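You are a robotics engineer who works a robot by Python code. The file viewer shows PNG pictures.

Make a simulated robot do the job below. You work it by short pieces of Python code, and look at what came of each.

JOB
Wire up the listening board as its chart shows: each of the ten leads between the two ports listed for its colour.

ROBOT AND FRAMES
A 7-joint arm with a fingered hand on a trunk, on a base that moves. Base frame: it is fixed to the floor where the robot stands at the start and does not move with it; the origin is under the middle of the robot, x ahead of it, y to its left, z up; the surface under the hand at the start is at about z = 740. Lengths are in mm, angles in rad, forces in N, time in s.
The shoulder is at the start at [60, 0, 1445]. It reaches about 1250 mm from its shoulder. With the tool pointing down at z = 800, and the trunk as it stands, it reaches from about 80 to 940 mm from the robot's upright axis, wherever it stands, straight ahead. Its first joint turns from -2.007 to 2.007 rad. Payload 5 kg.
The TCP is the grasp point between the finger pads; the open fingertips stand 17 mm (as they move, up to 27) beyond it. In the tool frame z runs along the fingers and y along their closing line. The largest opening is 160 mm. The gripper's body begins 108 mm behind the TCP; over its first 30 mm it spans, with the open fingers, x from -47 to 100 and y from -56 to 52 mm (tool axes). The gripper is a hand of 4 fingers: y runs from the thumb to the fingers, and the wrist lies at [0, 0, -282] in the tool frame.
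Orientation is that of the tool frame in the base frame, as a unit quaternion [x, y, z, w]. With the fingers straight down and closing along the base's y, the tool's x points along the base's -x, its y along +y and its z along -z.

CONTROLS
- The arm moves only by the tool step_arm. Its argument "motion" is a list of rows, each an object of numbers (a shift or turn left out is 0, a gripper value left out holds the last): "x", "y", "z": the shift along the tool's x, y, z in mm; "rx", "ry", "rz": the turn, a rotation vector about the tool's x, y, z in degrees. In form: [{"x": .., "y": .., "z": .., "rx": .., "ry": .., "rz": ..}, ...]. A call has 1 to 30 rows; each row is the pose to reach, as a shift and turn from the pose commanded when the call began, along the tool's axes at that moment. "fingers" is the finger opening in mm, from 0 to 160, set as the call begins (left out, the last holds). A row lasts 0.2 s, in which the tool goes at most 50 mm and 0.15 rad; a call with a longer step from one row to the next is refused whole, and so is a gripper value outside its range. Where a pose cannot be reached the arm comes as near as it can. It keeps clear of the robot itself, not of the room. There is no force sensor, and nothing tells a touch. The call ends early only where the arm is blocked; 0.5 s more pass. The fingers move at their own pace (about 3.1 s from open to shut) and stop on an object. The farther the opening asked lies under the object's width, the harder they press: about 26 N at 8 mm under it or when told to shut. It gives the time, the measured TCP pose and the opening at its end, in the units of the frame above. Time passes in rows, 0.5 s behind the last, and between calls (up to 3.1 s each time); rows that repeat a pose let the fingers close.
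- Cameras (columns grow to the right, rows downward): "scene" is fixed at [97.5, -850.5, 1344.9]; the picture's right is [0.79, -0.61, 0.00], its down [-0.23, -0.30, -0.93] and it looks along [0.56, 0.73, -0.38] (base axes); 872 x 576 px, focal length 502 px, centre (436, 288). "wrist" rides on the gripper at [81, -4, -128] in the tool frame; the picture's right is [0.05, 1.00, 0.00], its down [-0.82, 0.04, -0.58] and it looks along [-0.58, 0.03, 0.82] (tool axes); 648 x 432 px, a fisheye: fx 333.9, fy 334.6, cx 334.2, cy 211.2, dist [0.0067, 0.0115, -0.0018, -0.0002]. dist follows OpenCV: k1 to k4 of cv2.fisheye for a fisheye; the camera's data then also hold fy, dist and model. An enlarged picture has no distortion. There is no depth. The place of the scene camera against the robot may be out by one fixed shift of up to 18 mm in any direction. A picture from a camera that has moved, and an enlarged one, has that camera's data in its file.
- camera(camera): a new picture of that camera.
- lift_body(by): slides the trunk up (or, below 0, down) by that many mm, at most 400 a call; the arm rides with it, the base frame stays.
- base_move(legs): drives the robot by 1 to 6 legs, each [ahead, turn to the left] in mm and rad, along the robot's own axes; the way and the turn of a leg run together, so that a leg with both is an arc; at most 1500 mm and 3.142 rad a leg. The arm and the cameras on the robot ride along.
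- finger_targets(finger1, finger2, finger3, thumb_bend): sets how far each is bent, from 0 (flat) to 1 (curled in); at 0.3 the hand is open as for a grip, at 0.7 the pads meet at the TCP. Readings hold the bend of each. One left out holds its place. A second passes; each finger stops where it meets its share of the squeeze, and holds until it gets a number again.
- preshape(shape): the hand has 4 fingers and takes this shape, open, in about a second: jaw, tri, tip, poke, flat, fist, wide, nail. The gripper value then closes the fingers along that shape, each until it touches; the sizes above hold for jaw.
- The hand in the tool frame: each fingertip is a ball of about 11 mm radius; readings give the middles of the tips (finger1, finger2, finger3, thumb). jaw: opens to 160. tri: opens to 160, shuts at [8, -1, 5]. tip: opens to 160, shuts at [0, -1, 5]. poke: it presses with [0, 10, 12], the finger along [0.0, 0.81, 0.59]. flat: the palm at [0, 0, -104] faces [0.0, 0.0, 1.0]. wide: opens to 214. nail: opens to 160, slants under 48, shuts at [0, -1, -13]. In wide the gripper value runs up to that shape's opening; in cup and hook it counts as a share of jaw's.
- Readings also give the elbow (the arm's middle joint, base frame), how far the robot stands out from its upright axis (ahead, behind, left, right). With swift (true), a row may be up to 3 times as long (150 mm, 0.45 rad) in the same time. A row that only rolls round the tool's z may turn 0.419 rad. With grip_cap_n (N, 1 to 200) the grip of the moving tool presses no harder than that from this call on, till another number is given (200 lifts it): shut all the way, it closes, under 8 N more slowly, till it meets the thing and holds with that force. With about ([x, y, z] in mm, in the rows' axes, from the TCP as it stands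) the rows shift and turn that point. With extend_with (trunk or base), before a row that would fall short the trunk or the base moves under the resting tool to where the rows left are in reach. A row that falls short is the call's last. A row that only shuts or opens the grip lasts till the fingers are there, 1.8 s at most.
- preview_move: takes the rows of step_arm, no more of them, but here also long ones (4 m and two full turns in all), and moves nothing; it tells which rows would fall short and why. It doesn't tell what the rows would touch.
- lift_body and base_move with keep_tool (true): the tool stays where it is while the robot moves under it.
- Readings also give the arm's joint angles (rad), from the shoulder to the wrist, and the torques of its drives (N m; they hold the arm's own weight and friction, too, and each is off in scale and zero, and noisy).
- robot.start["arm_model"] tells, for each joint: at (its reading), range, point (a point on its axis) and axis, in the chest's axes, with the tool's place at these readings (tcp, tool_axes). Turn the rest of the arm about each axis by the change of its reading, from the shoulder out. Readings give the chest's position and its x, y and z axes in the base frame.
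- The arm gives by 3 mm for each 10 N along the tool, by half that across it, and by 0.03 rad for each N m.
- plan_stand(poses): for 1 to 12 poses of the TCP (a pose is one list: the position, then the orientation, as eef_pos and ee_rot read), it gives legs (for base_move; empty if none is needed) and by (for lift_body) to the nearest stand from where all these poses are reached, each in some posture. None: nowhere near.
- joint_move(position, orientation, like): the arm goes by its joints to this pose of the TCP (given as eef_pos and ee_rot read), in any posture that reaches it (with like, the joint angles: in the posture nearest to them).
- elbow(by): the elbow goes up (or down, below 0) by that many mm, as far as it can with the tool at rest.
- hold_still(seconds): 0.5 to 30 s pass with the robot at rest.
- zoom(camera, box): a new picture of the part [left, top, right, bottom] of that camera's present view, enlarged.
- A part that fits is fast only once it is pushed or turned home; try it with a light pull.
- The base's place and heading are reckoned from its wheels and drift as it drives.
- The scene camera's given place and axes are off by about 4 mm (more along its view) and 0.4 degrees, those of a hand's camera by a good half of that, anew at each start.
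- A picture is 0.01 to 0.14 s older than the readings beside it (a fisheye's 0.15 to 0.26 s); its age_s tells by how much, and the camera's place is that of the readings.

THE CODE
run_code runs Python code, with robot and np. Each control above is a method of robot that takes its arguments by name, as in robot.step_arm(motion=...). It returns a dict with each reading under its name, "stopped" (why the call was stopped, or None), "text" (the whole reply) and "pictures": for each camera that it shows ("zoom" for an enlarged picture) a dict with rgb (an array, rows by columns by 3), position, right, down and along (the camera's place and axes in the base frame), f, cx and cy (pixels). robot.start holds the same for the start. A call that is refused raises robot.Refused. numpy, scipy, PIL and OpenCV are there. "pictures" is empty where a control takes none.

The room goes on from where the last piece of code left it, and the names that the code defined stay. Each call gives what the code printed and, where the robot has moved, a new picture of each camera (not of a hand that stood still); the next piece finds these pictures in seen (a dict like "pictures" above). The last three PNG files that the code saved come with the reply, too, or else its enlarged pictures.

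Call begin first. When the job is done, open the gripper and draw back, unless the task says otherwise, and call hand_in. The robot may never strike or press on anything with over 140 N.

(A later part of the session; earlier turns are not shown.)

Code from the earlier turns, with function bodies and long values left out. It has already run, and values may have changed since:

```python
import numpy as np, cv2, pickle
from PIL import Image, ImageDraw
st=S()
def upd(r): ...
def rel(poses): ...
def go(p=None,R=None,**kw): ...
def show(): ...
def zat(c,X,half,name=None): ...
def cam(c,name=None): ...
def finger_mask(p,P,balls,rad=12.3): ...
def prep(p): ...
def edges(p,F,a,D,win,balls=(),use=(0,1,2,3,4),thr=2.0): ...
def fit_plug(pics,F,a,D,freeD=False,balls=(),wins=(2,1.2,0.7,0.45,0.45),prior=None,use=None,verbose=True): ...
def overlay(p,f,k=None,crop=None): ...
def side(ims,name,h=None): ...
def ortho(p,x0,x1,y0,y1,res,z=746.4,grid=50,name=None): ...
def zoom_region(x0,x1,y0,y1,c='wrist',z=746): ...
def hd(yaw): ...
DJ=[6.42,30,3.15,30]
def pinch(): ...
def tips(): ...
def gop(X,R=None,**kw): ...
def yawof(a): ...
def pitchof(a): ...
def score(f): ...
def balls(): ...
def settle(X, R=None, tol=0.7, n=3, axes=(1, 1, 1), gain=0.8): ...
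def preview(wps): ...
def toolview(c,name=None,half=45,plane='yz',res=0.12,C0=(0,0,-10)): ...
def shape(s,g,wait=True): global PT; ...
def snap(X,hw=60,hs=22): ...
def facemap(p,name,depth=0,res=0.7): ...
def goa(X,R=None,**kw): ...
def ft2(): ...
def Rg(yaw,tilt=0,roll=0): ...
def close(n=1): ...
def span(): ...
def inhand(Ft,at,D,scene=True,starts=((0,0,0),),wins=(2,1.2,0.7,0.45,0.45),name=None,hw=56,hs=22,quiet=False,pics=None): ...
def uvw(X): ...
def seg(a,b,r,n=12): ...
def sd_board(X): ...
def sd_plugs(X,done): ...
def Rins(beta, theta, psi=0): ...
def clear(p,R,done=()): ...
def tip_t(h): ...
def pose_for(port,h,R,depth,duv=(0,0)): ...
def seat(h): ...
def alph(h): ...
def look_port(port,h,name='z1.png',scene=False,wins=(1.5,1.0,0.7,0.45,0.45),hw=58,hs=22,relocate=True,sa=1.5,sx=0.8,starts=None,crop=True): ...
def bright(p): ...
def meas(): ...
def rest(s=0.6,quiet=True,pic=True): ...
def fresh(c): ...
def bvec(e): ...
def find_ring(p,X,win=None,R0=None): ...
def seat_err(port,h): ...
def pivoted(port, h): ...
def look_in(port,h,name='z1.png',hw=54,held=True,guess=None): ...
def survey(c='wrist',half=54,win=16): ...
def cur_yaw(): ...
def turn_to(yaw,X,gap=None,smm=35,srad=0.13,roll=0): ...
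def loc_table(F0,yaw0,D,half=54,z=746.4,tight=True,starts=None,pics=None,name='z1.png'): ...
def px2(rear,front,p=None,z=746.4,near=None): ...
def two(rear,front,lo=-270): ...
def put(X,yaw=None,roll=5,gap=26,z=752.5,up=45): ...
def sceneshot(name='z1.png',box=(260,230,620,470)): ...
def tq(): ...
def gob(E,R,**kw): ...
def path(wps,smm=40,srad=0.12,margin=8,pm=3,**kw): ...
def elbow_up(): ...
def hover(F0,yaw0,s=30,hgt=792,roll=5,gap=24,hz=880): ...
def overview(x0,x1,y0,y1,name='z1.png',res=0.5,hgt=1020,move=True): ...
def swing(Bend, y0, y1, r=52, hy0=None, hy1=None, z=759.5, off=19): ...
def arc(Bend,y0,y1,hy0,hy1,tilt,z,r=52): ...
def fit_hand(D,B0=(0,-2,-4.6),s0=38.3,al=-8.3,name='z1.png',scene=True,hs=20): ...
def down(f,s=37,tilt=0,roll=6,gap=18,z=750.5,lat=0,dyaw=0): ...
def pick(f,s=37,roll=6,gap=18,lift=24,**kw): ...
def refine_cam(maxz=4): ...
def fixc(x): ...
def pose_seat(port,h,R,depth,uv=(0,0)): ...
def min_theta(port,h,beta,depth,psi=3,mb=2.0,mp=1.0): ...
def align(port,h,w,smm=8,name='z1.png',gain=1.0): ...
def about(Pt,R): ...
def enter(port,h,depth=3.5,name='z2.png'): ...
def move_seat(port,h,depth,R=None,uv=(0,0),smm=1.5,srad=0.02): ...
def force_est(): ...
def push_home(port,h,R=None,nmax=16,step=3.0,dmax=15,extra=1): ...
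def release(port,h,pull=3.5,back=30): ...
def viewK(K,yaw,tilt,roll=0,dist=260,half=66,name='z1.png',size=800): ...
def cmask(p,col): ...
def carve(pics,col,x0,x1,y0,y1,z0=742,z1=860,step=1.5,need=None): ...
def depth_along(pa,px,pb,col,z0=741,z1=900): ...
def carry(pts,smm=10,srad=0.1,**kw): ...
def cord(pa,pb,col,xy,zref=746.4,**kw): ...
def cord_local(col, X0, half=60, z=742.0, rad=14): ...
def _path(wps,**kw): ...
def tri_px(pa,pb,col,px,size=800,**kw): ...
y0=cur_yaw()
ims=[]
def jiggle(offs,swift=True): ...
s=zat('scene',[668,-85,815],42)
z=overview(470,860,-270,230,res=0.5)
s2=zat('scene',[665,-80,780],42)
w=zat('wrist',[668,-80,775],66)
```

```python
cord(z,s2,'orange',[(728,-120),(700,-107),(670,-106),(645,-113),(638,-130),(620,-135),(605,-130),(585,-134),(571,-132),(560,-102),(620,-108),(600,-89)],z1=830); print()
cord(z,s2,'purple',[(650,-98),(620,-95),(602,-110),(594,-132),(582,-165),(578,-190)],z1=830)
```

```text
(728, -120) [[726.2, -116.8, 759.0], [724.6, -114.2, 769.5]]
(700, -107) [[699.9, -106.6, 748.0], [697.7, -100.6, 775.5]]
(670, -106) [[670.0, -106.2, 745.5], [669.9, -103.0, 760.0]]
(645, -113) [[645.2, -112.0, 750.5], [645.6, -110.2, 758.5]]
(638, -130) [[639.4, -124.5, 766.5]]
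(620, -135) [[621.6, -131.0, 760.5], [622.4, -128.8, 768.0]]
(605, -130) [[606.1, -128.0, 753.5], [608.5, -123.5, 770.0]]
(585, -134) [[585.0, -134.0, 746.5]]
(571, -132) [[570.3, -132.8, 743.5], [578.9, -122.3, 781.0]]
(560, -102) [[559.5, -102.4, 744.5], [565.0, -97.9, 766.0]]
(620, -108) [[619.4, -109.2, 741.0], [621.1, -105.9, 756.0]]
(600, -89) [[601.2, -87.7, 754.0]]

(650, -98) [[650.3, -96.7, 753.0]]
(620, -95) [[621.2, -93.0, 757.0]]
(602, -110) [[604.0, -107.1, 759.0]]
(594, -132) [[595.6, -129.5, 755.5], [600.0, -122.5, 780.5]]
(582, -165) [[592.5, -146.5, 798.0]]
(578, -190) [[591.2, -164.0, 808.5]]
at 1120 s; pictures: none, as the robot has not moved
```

```python
def air_grip(X,yaw,roll=6,gap=14,dz=6,tilt=0,look=True,hz=880):
    X=np.array(X,float); 
    if st.last['shape']!='nail': shape('nail',None)
    hover(X,yaw,s=0,hgt=X[2]+45,roll=roll,gap=gap,hz=hz); R=Rg(yaw,tilt,roll); T=X+[0,0,dz]
    gop(T+[0,0,10],R,smm=10,quiet=True); rest(0.5); e=T-pinch(); e[2]=0; go(st.p+0.8*e-[0,0,10],smm=4,quiet=True); rest(0.5); print('at',pinch()-X)
    if look:
        w=zat('wrist',X,66); cam('scene'); s=zat('scene',X,26); side([bright(w)['rgb'],bright(s)['rgb']],'z1.png',h=480)
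air_grip([626,-130.5,762],0,roll=8)
```

```text
q [0.873, 1.052, 0.74, 1.965, -1.035, 0.588, -1.038]
at [0.88 0.61 5.69]
at 1132 s; pictures: scene, wrist, z1.png
```

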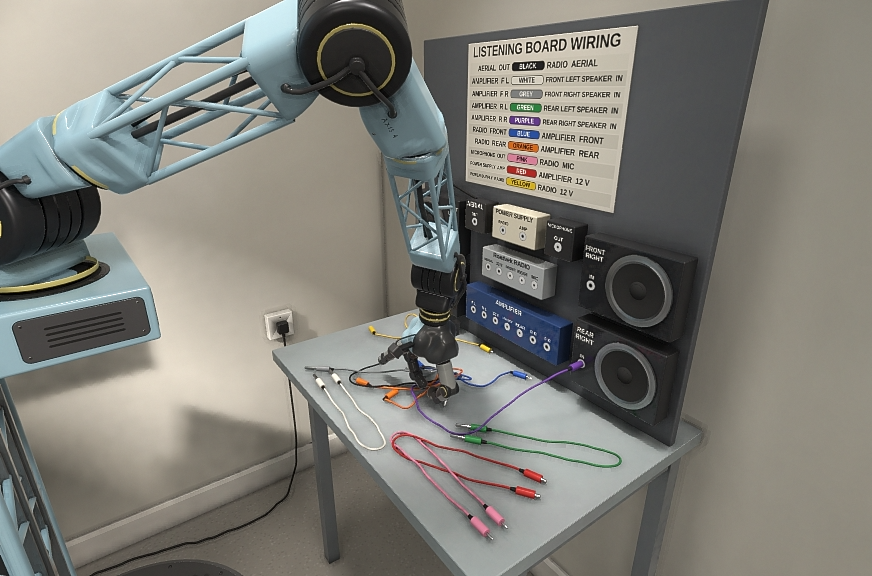

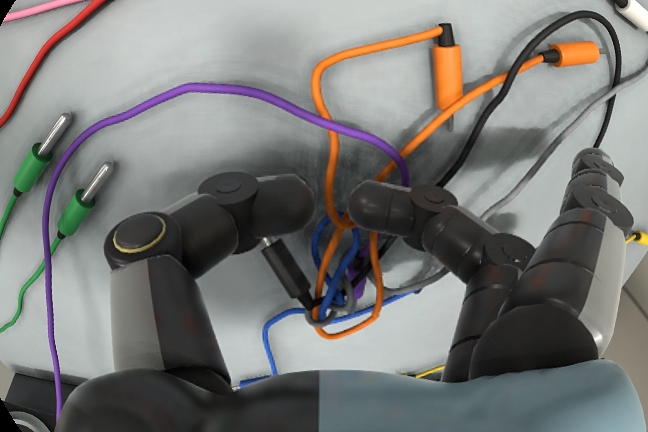

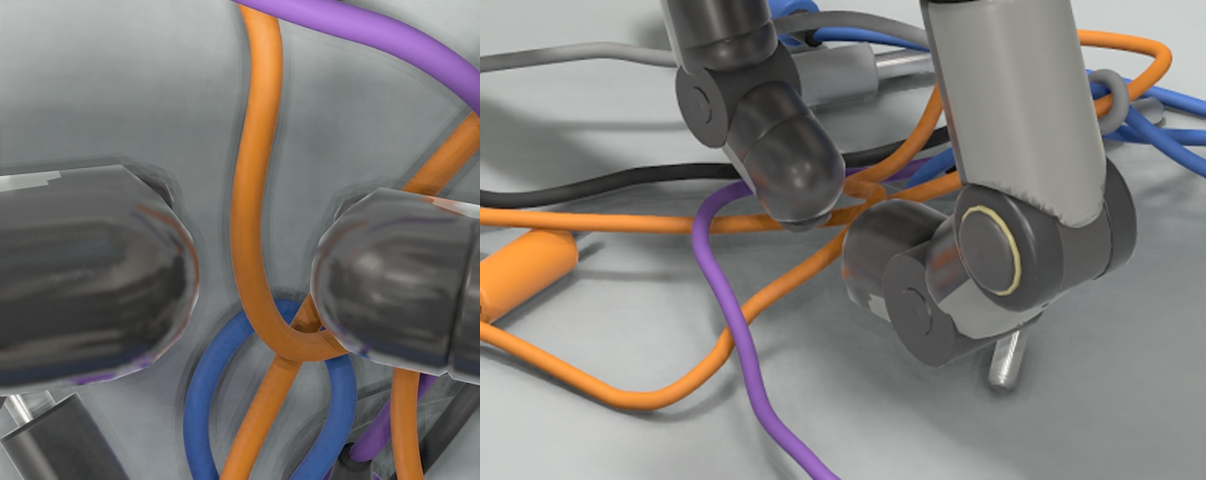

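```python
close(2); ims=[]
for X in [(630,-128,800),(640,-120,850),(660,-112,900)]:
    carry([(X,(0,0,3))],smm=6); rest(); cam('scene'); ims.append(bright(zat('scene',[630,-110,810],48))['rgb'][:,130:760])
side(ims,'z1.png'); tq()
```

```text
closed gap 0.0 span 19.1 [  0.6   8.1 -10.9] [  0.5 -11.  -12.2]
[-0.8, -36.28, 12.36, -6.03, -0.11, -0.11, -0.2] defl [-0.19  0.5   0.38] span 19.1
at 1143 s; pictures: scene, wrist, z1.png
```

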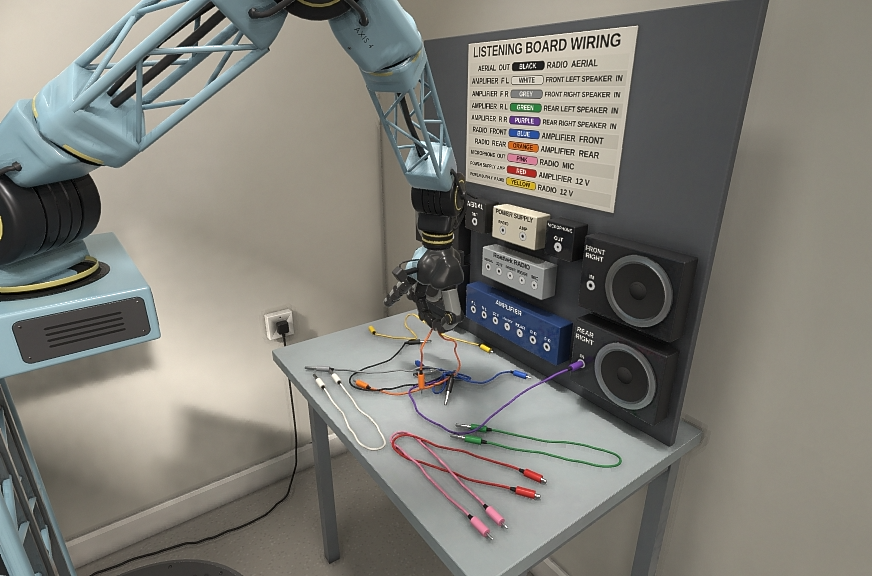

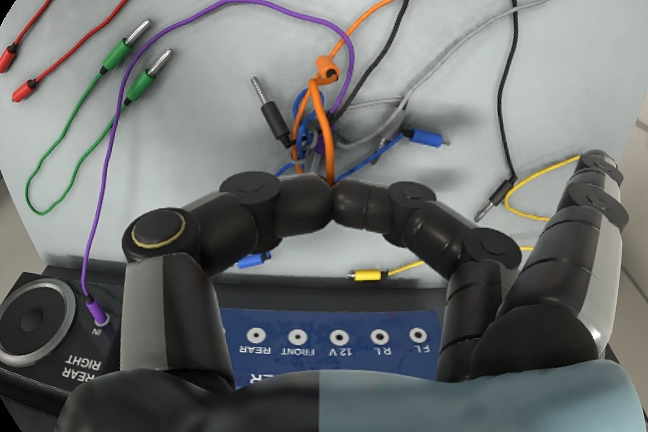

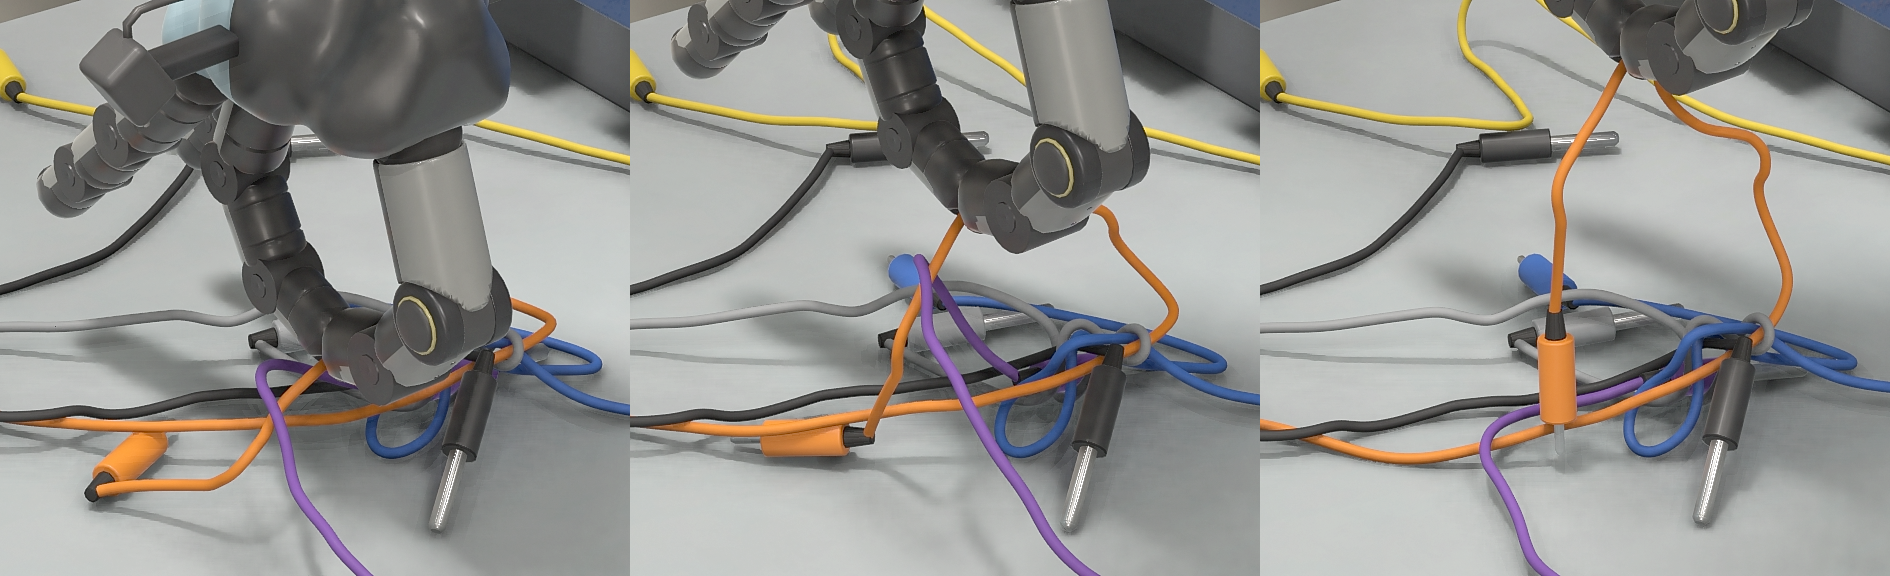

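```python
carry([((695,-110,928),(0,0,0)),((745,-75,925),(0,5,0)),((785,-25,890),(0,10,0))],smm=10); rest(); cam('scene'); s1=zat('scene',[740,-60,810],50)
carry([((790,-5,860),(0,10,0)),((792,10,820),(0,10,0)),((790,10,790),(0,10,3))],smm=8); go(fingers=20,quiet=True); go(st.p+[-10,0,60],smm=15,quiet=True); go(st.p+[-100,0,30],quiet=True)
z=overview(470,860,-270,230,res=0.5); cam('scene'); s2=zat('scene',[700,-70,780],50); side([bright(s1)['rgb'],bright(s2)['rgb']],'z2.png')
```

```text
at 1166 s; pictures: scene, wrist, z1.png, z2.png
```

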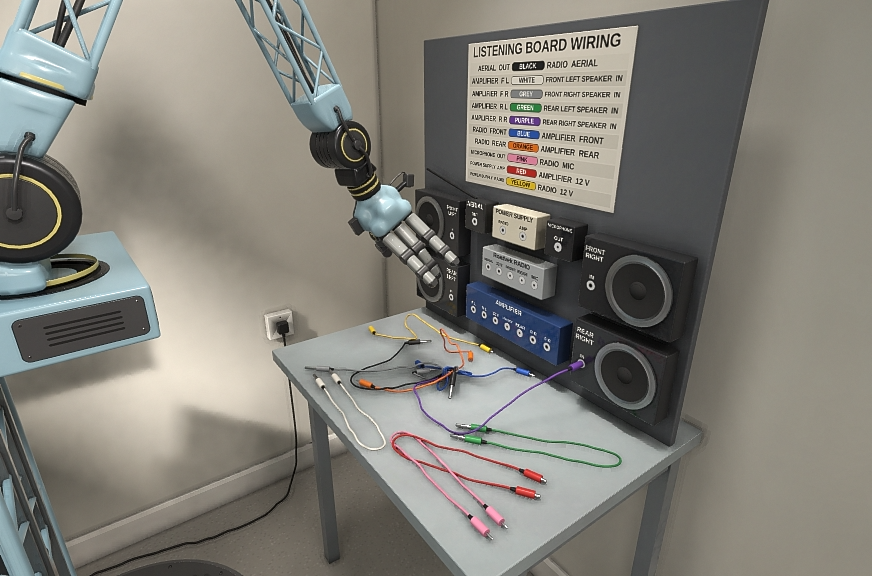

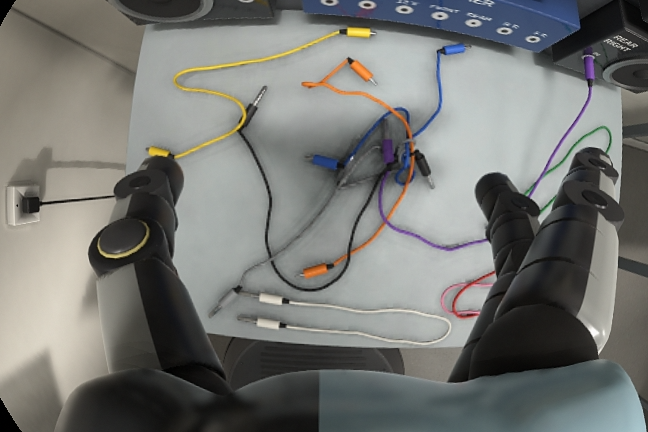

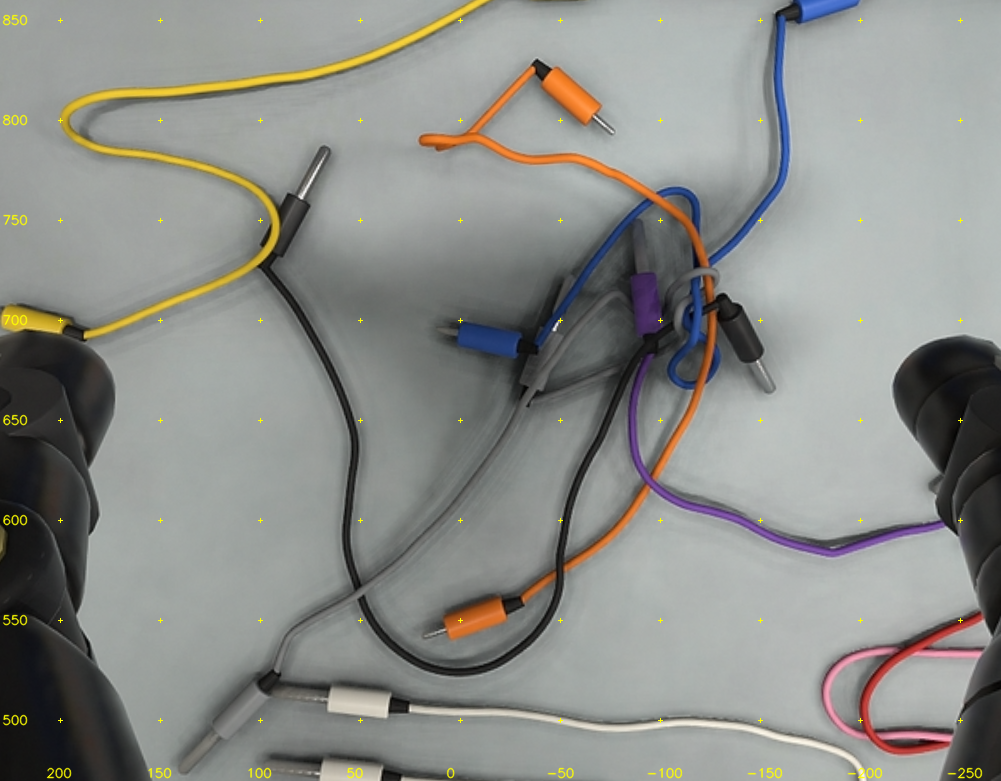

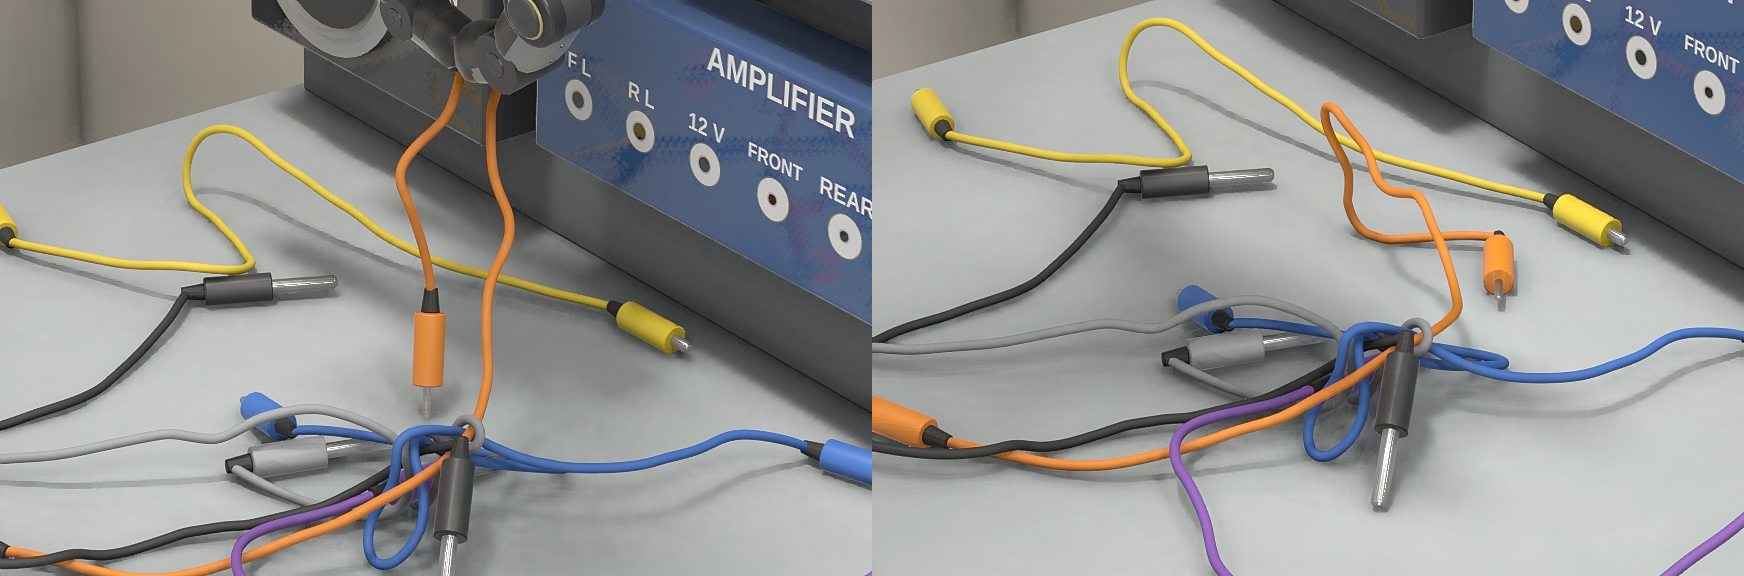

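```python
F,yw=two((515,99),(492,121)); hover(F,yw,s=14,gap=21); f=loc_table(F,yw,DJ); im1=f['ov']
pick(f,s=14,gap=20); carry([((535,150,775),(-228,0,5))]); put([540,155],-228,gap=26,up=40)
F=np.r_[pinch()[:2]+hd(-228)[:2]*14,746.4]; hover(F,-228,s=32,gap=19,hz=795); f=loc_table(F,-228,DJ); side([im1,f['ov']],'z1.png',h=480)
```

```text
q [-0.391, 0.826, -0.129, 2.238, 0.318, 0.162, 2.316]
plug F [495.35 118.67 746.41] yaw -223.9 pitch -0.1 [[48, 32, 13, 2, 5]]
down err along -1.3 left -0.4 z 1.4 tips z [767.04 753.91 765.38 752.51] gap 20.8
closed gap 5.1 span 26.7 [  0.6  10.9 -12.5] [ -0.3 -15.8 -14.7]
span 26.8
q [-0.443, 0.857, -0.162, 2.101, 0.316, 0.279, 2.429]
plug F [536.9  161.62 746.41] yaw -236.8 pitch -0.0 [[48, 31, 6, 1, 0]]
at 1188 s; pictures: scene, wrist, z1.png
```

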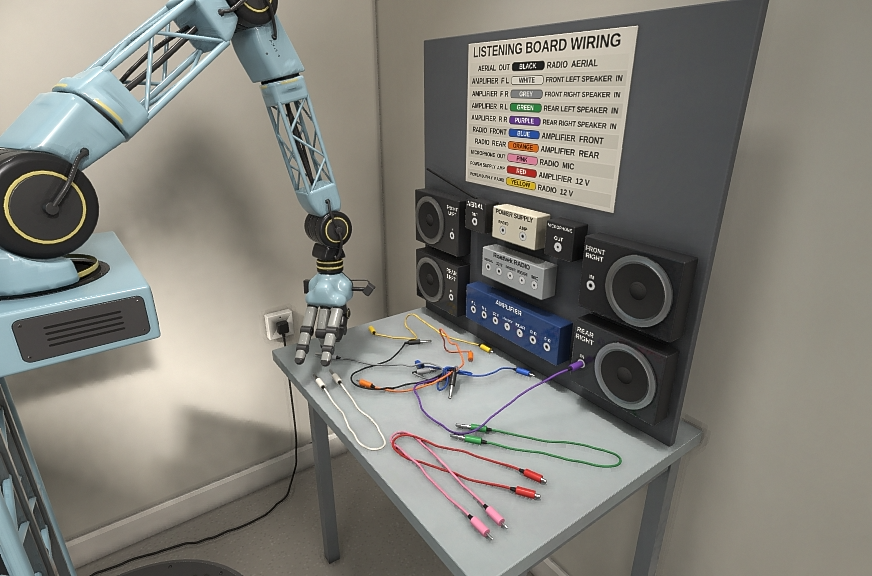

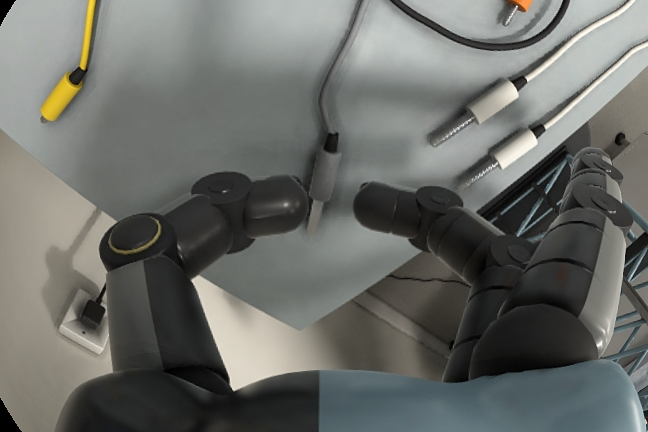

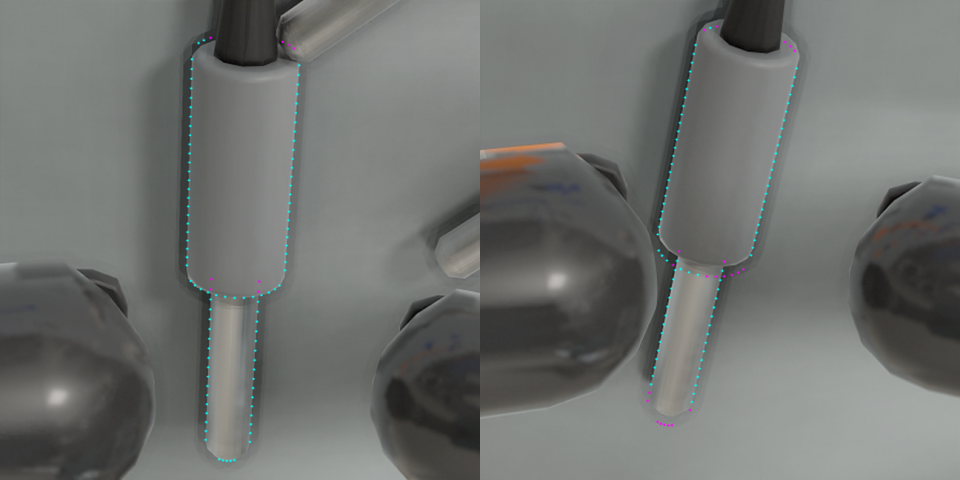

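```python
_loc=loc_table
def loc_table(F0,yaw0,D,**kw):
    f=_loc(F0,yaw0,D,**kw)
    if f['inl'][0][2]<11 or f['inl'][0][0]<40:
        kw2=dict(kw); kw2.update(starts=[(d,0) for d in(-7,-5,-3.5,-2,2,3.5,5,7)],pics=f['pics']); g=_loc(f['F'],yawof(f['a']),D,**kw2)
        if score(g)>score(f): f=g
    return f
f=loc_table(f['F'],yawof(f['a']),DJ); Image.fromarray(f['ov']).save('z1.png')
pick(f,s=37,gap=18); h=fit_hand(DJ,name='z2.png')
```

```text
plug F [537.72 160.3  746.4 ] yaw 123.2 pitch -0.2 [[48, 31, 12, 2, 5]]
down err along -0.1 left -1.3 z 1.6 tips z [766.39 754.17 763.13 751.74] gap 19.1
closed gap 0.0 span 23.5 [  0.1   9.4 -10.9] [  0.1 -14.1 -14.2]
span 22.2
seat [-2.03 -8.09] s 36.4 alpha 2.6 side 0.4 [[23, 15, 13, 0, 5], [1, 19, 4, 0, 0]] span 22.2
at 1196 s; pictures: scene, wrist, z1.png, z2.png
```

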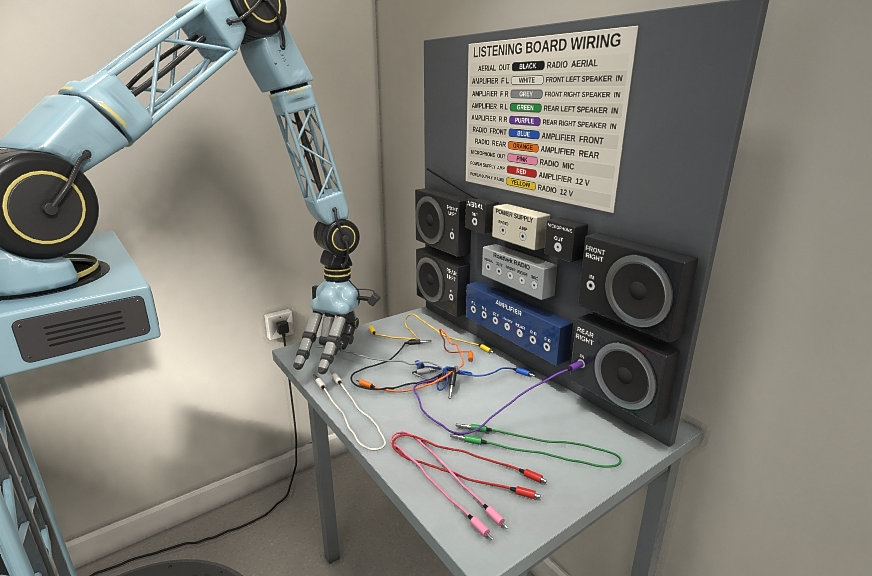

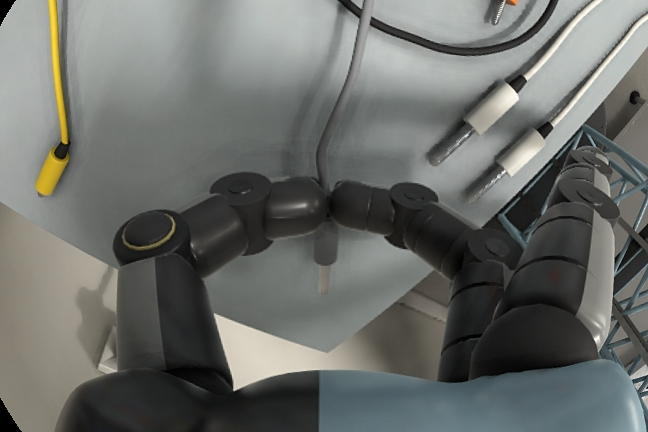

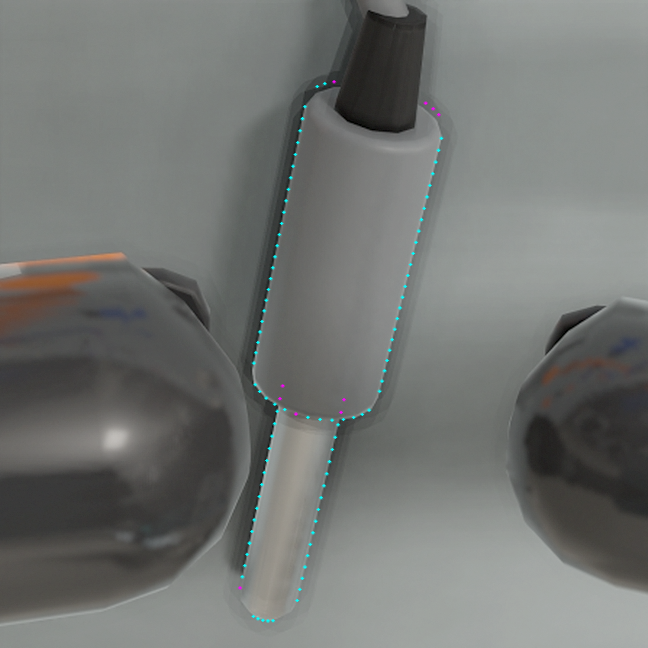

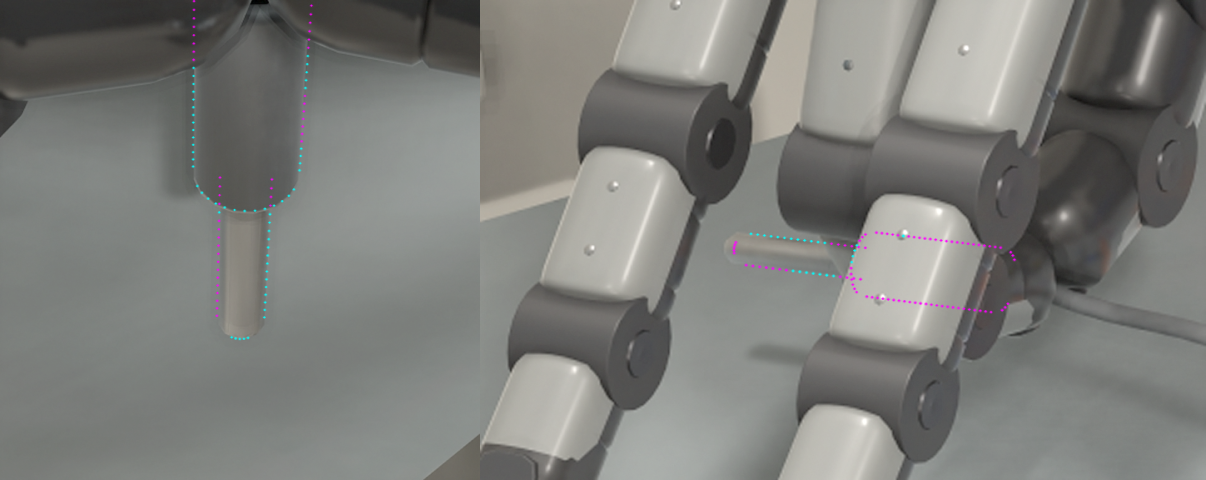

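```python
ims=[]; K=np.array([705,-110,790.])
for X,y in [((575,100,860),-230),((620,45,965),-200),((665,-35,1025),-150),((690,-115,1050),-100)]:
    carry([(X,(y,0,0))],smm=14,srad=0.12); rest(); cam('scene'); ims.append(bright(zat('scene',K,34))['rgb'][:,150:730])
side(ims[1:],'z1.png'); tq(); show()
```

```text
[-0.7, -35.01, 4.46, -11.53, -0.38, -0.15, -0.05] defl [ 1.6   2.16 -1.24] span 22.3
t 1206.1 pos [ 692.09 -112.93 1036.76] err [ 1.6   2.16 -1.24] rot err deg [ 0.12 -0.44 -0.03] gap 127.3 q [0.44, 0.545, 0.339, 1.843, -0.237, 0.791, 0.195]
at 1206 s; pictures: scene, wrist, z1.png
```

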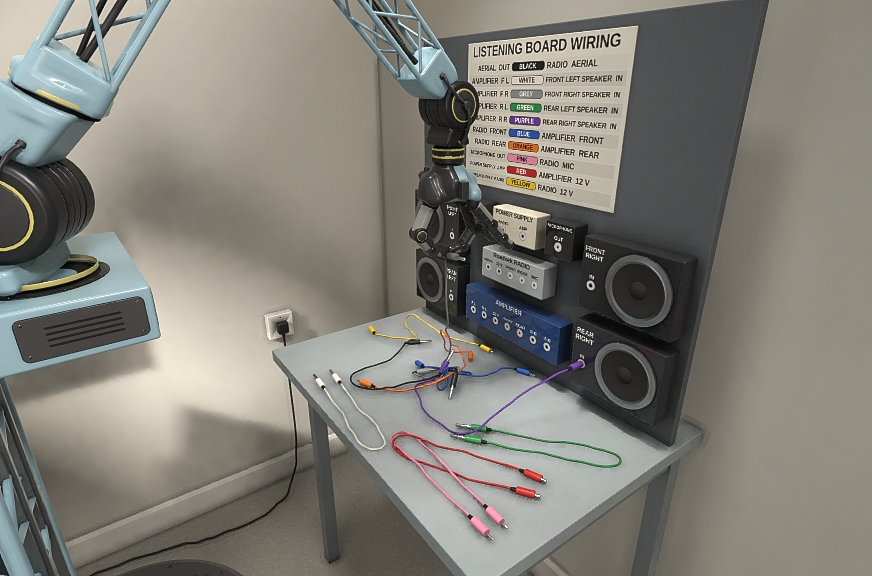

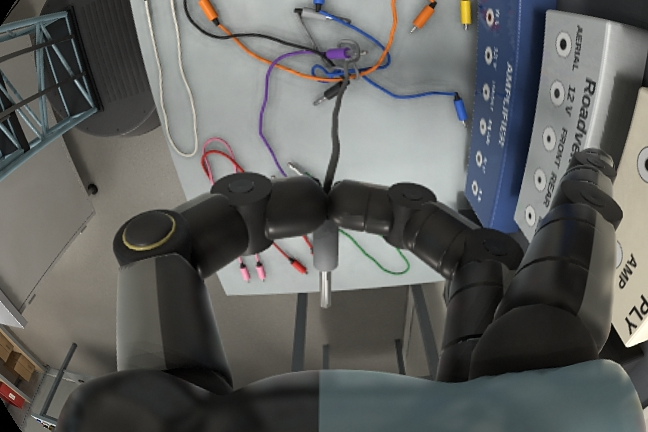

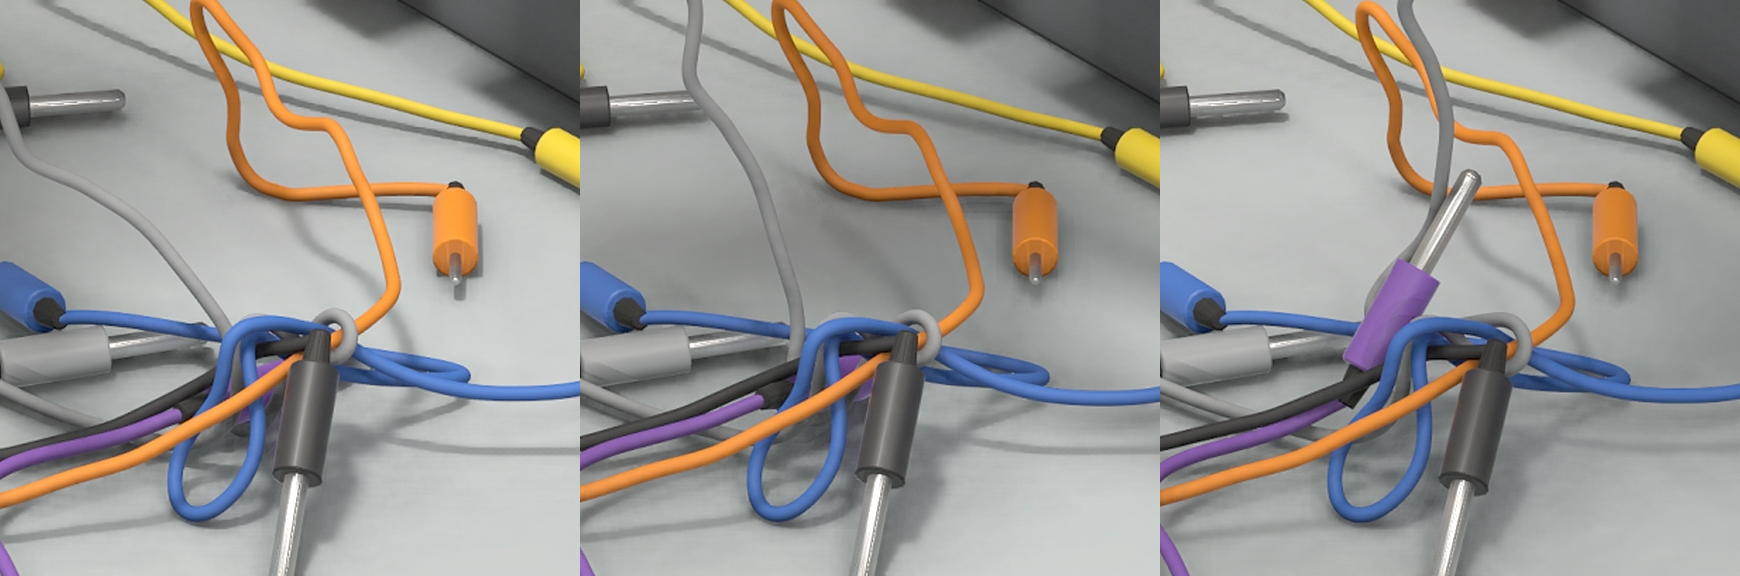

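```python
ims=[]; K=np.array([712,-125,795.])
for X,y in [((730,-120,1078),-55),((750,-135,1100),-30),((745,-230,1095),-20)]:
    carry([(X,(y,0,0))],smm=8,srad=0.1); rest(); cam('scene'); ims.append(bright(zat('scene',K,34))['rgb'][:,150:730])
side(ims,'z1.png'); tq(); show()
```

```text
Traceback (most recent call last):
  File "code164", line 3, in <module>
    carry([(X,(y,0,0))],smm=8,srad=0.1); rest(); cam('scene'); ims.append(bright(zat('scene',K,34))['rgb'][:,150:730])
    ~~~~~^^^^^^^^^^^^^^^^^^^^^^^^^^^^^^
  File "code125", line 3, in carry
    return path([(np.array(x,float)-Rg(*r)@PT,Rg(*r)) for x,r in pts],smm=smm,srad=srad,quiet=True,**kw)
  File "code74", line 8, in path
    if (c[0]<margin and c[0]<c0[0]-0.3) or (c[1]<pm and c[1]<c0[1]-0.3): raise RuntimeError('clearance %s at %s'%(c,q))
                                                                         ^^^^^^^^^^^^^^^^^^^^^^^^^^^^^^^^^^^^^^^^^^^^^^
RuntimeError: clearance (np.float64(6.259136282697558), np.float64(290.05611697969204), np.float64(311.25), array([-30., 125., -15.])) at [ 707.96 -117.11 1050.25]
at 1206 s; pictures: none, as the robot has not moved
```

```python
carry([((688,-115,1050),(-10,0,0))],srad=0.12)
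ims=[]
for X,y in [((730,-120,1078),-5),((750,-135,1100),0),((745,-230,1095),0)]:
    carry([(X,(y,0,0))],smm=8,srad=0.1); rest(); cam('scene'); ims.append(bright(zat('scene',K,34))['rgb'][:,150:730])
side(ims,'z1.png'); tq(); show()
```

```text
[-1.12, -38.37, 9.52, -12.07, -0.18, -0.04, -0.12] defl [ 1.27 -0.28  1.45] span 22.3
t 1217.0 pos [ 746.27 -229.78 1084.45] err [ 1.27 -0.28  1.45] rot err deg [ 0.01 -0.39  0.01] gap 127.3 q [0.829, 0.735, 0.771, 1.574, -0.564, 1.059, -1.478]
at 1217 s; pictures: scene, wrist, z1.png
```

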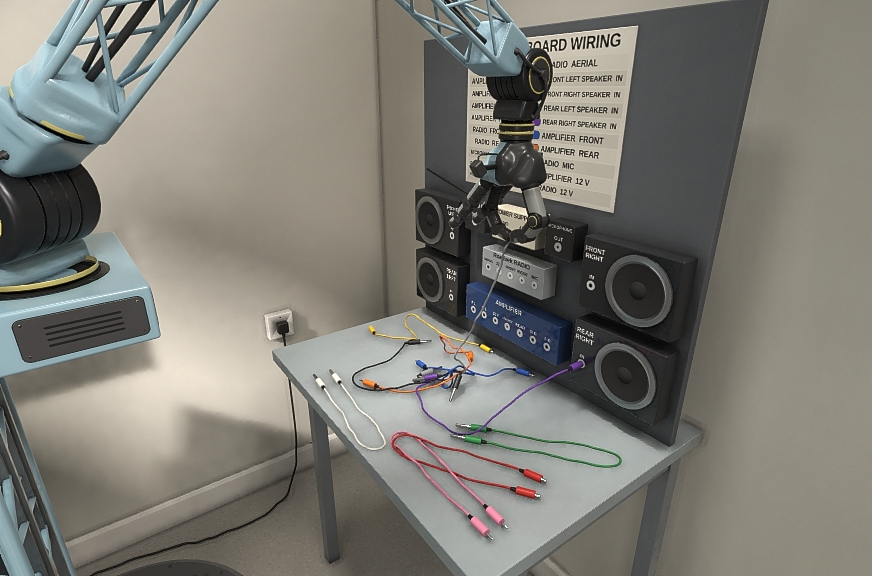

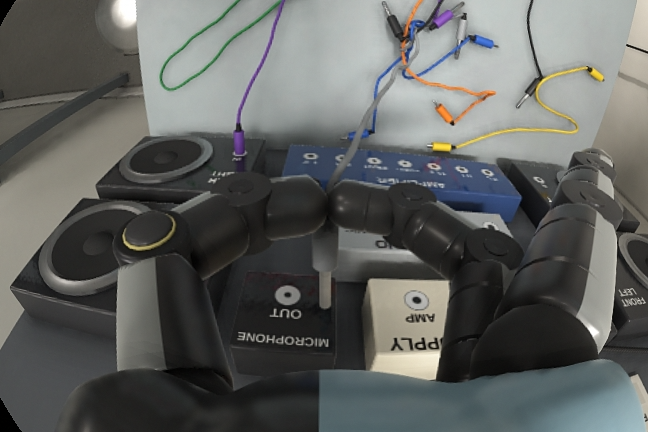

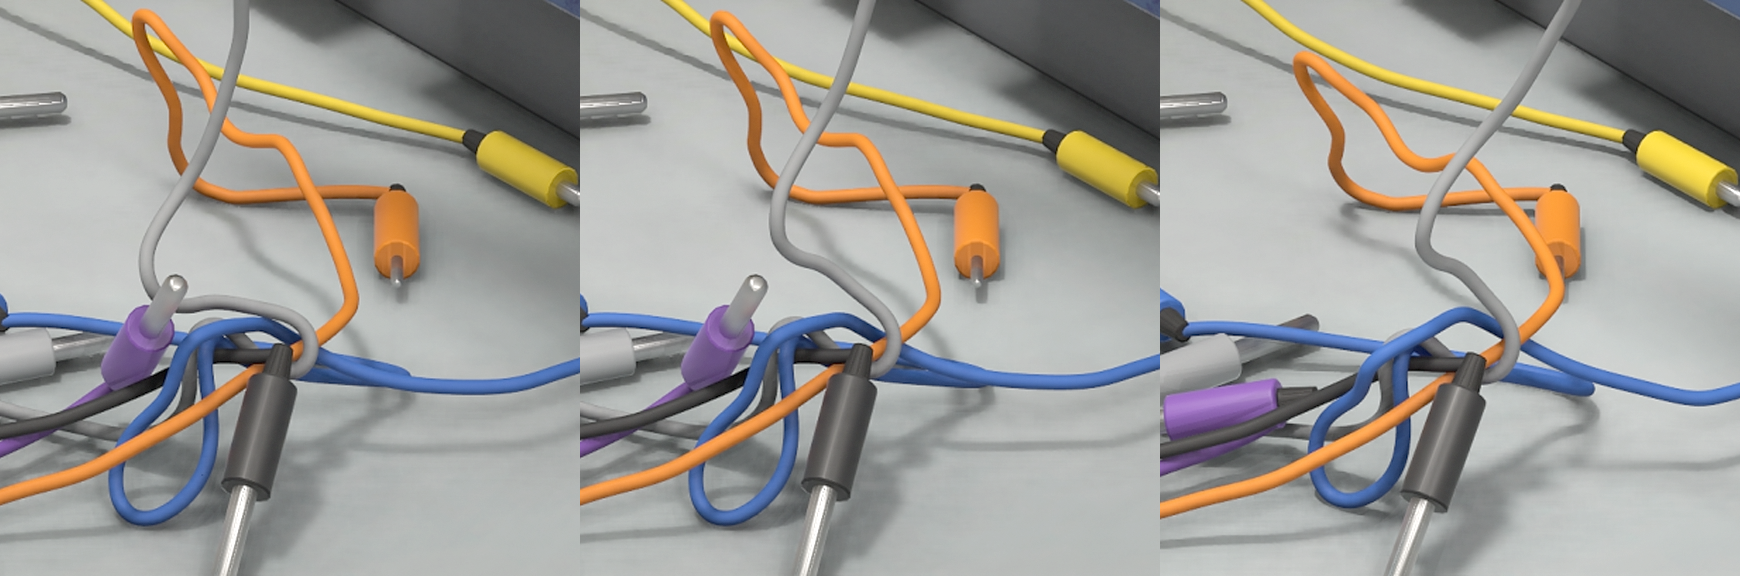

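```python
ims=[]; K=np.array([715,-150,785.])
for X,y in [((725,-370,1040),0),((715,-455,940),0),((715,-490,880),0)]:
    carry([(X,(y,0,0))],smm=12,srad=0.1); rest(); cam('scene'); ims.append(bright(zat('scene',K,40))['rgb'][:,150:730])
side(ims,'z1.png'); tq(); show(); print(st.last['elbow'])
```

```text
[-1.38, -47.58, 10.94, -9.94, -0.17, 0.14, -0.22] defl [ 2.66  1.4  -0.01] span 22.3
t 1226.1 pos [ 717.66 -488.1   867.99] err [ 2.66  1.4  -0.01] rot err deg [ 0.13 -0.34 -0.07] gap 127.2 q [0.984, 1.121, 0.625, 1.292, -0.703, 0.942, -1.792]
[339.0, -372.0, 1391.1]
at 1226 s; pictures: scene, wrist, z1.png
```

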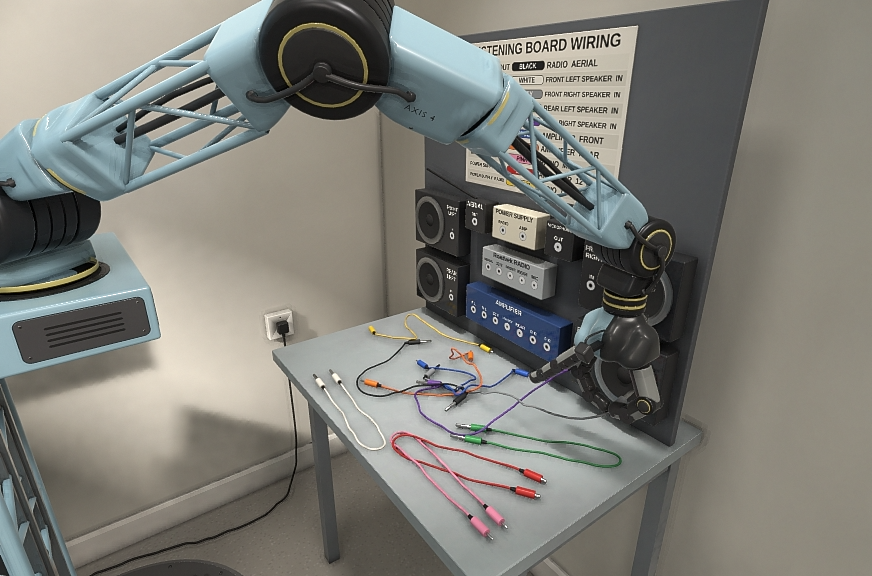

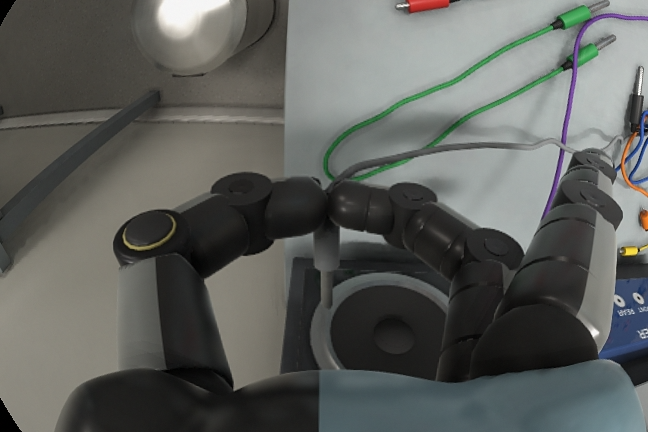

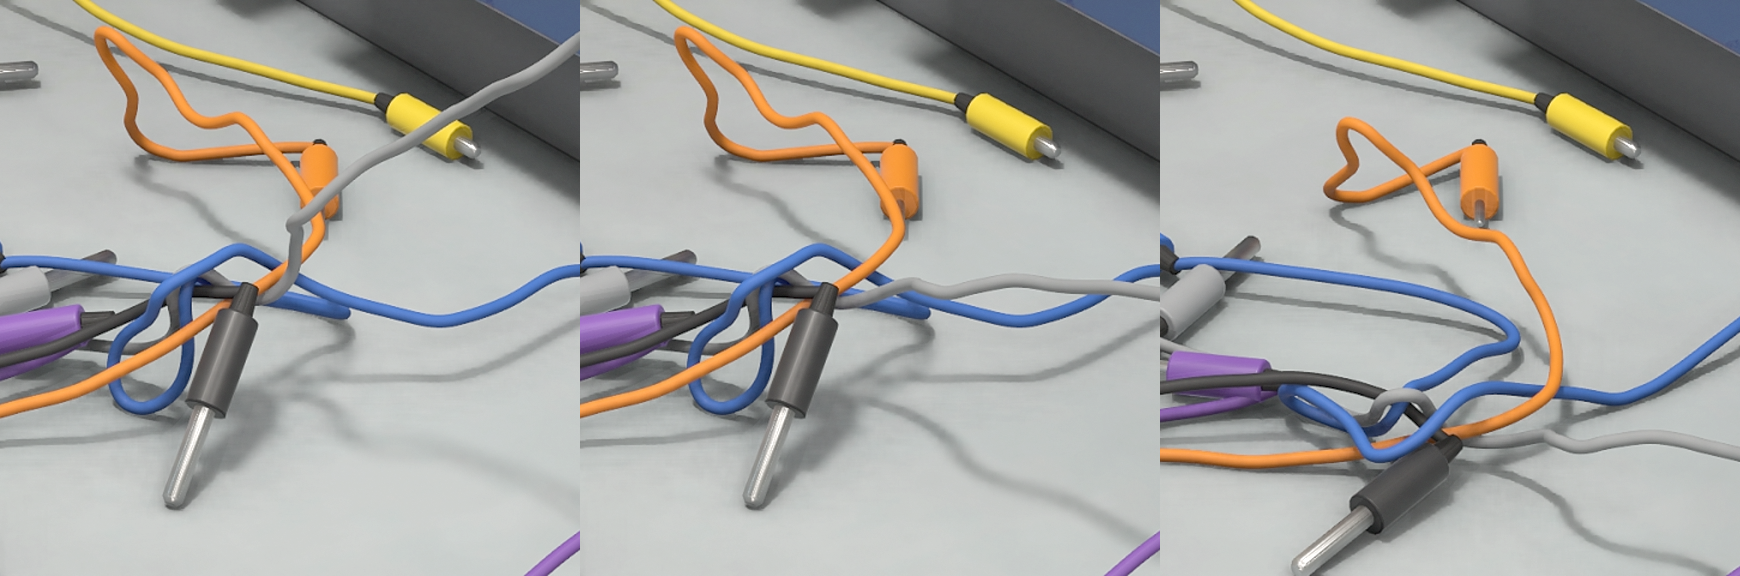

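```python
carry([((700,-400,900),(-15,0,0)),((690,-310,905),(-40,-5,-10))],smm=15); rest()
B,s=seat(h); h=fit_hand(DJ,B0=(0,-2,-6),s0=37,al=-3,name='z1.png'); h2=fit_hand(DJ,B0=(0,-2,-4),s0=38,al=-8,name=None); sceneshot('z2.png',(330,280,620,470))
```

```text
seat [-2.46 -3.58] s 39.2 alpha -8.8 side 1.9 [[31, 32, 13, 0, 5], [27, 36, 13, 0, 3]] span 22.3
seat [-2.57 -3.54] s 39.2 alpha -8.8 side 1.9 [[31, 32, 11, 0, 5], [27, 36, 12, 0, 4]] span 22.3
at 1233 s; pictures: scene, wrist, z1.png, z2.png
```

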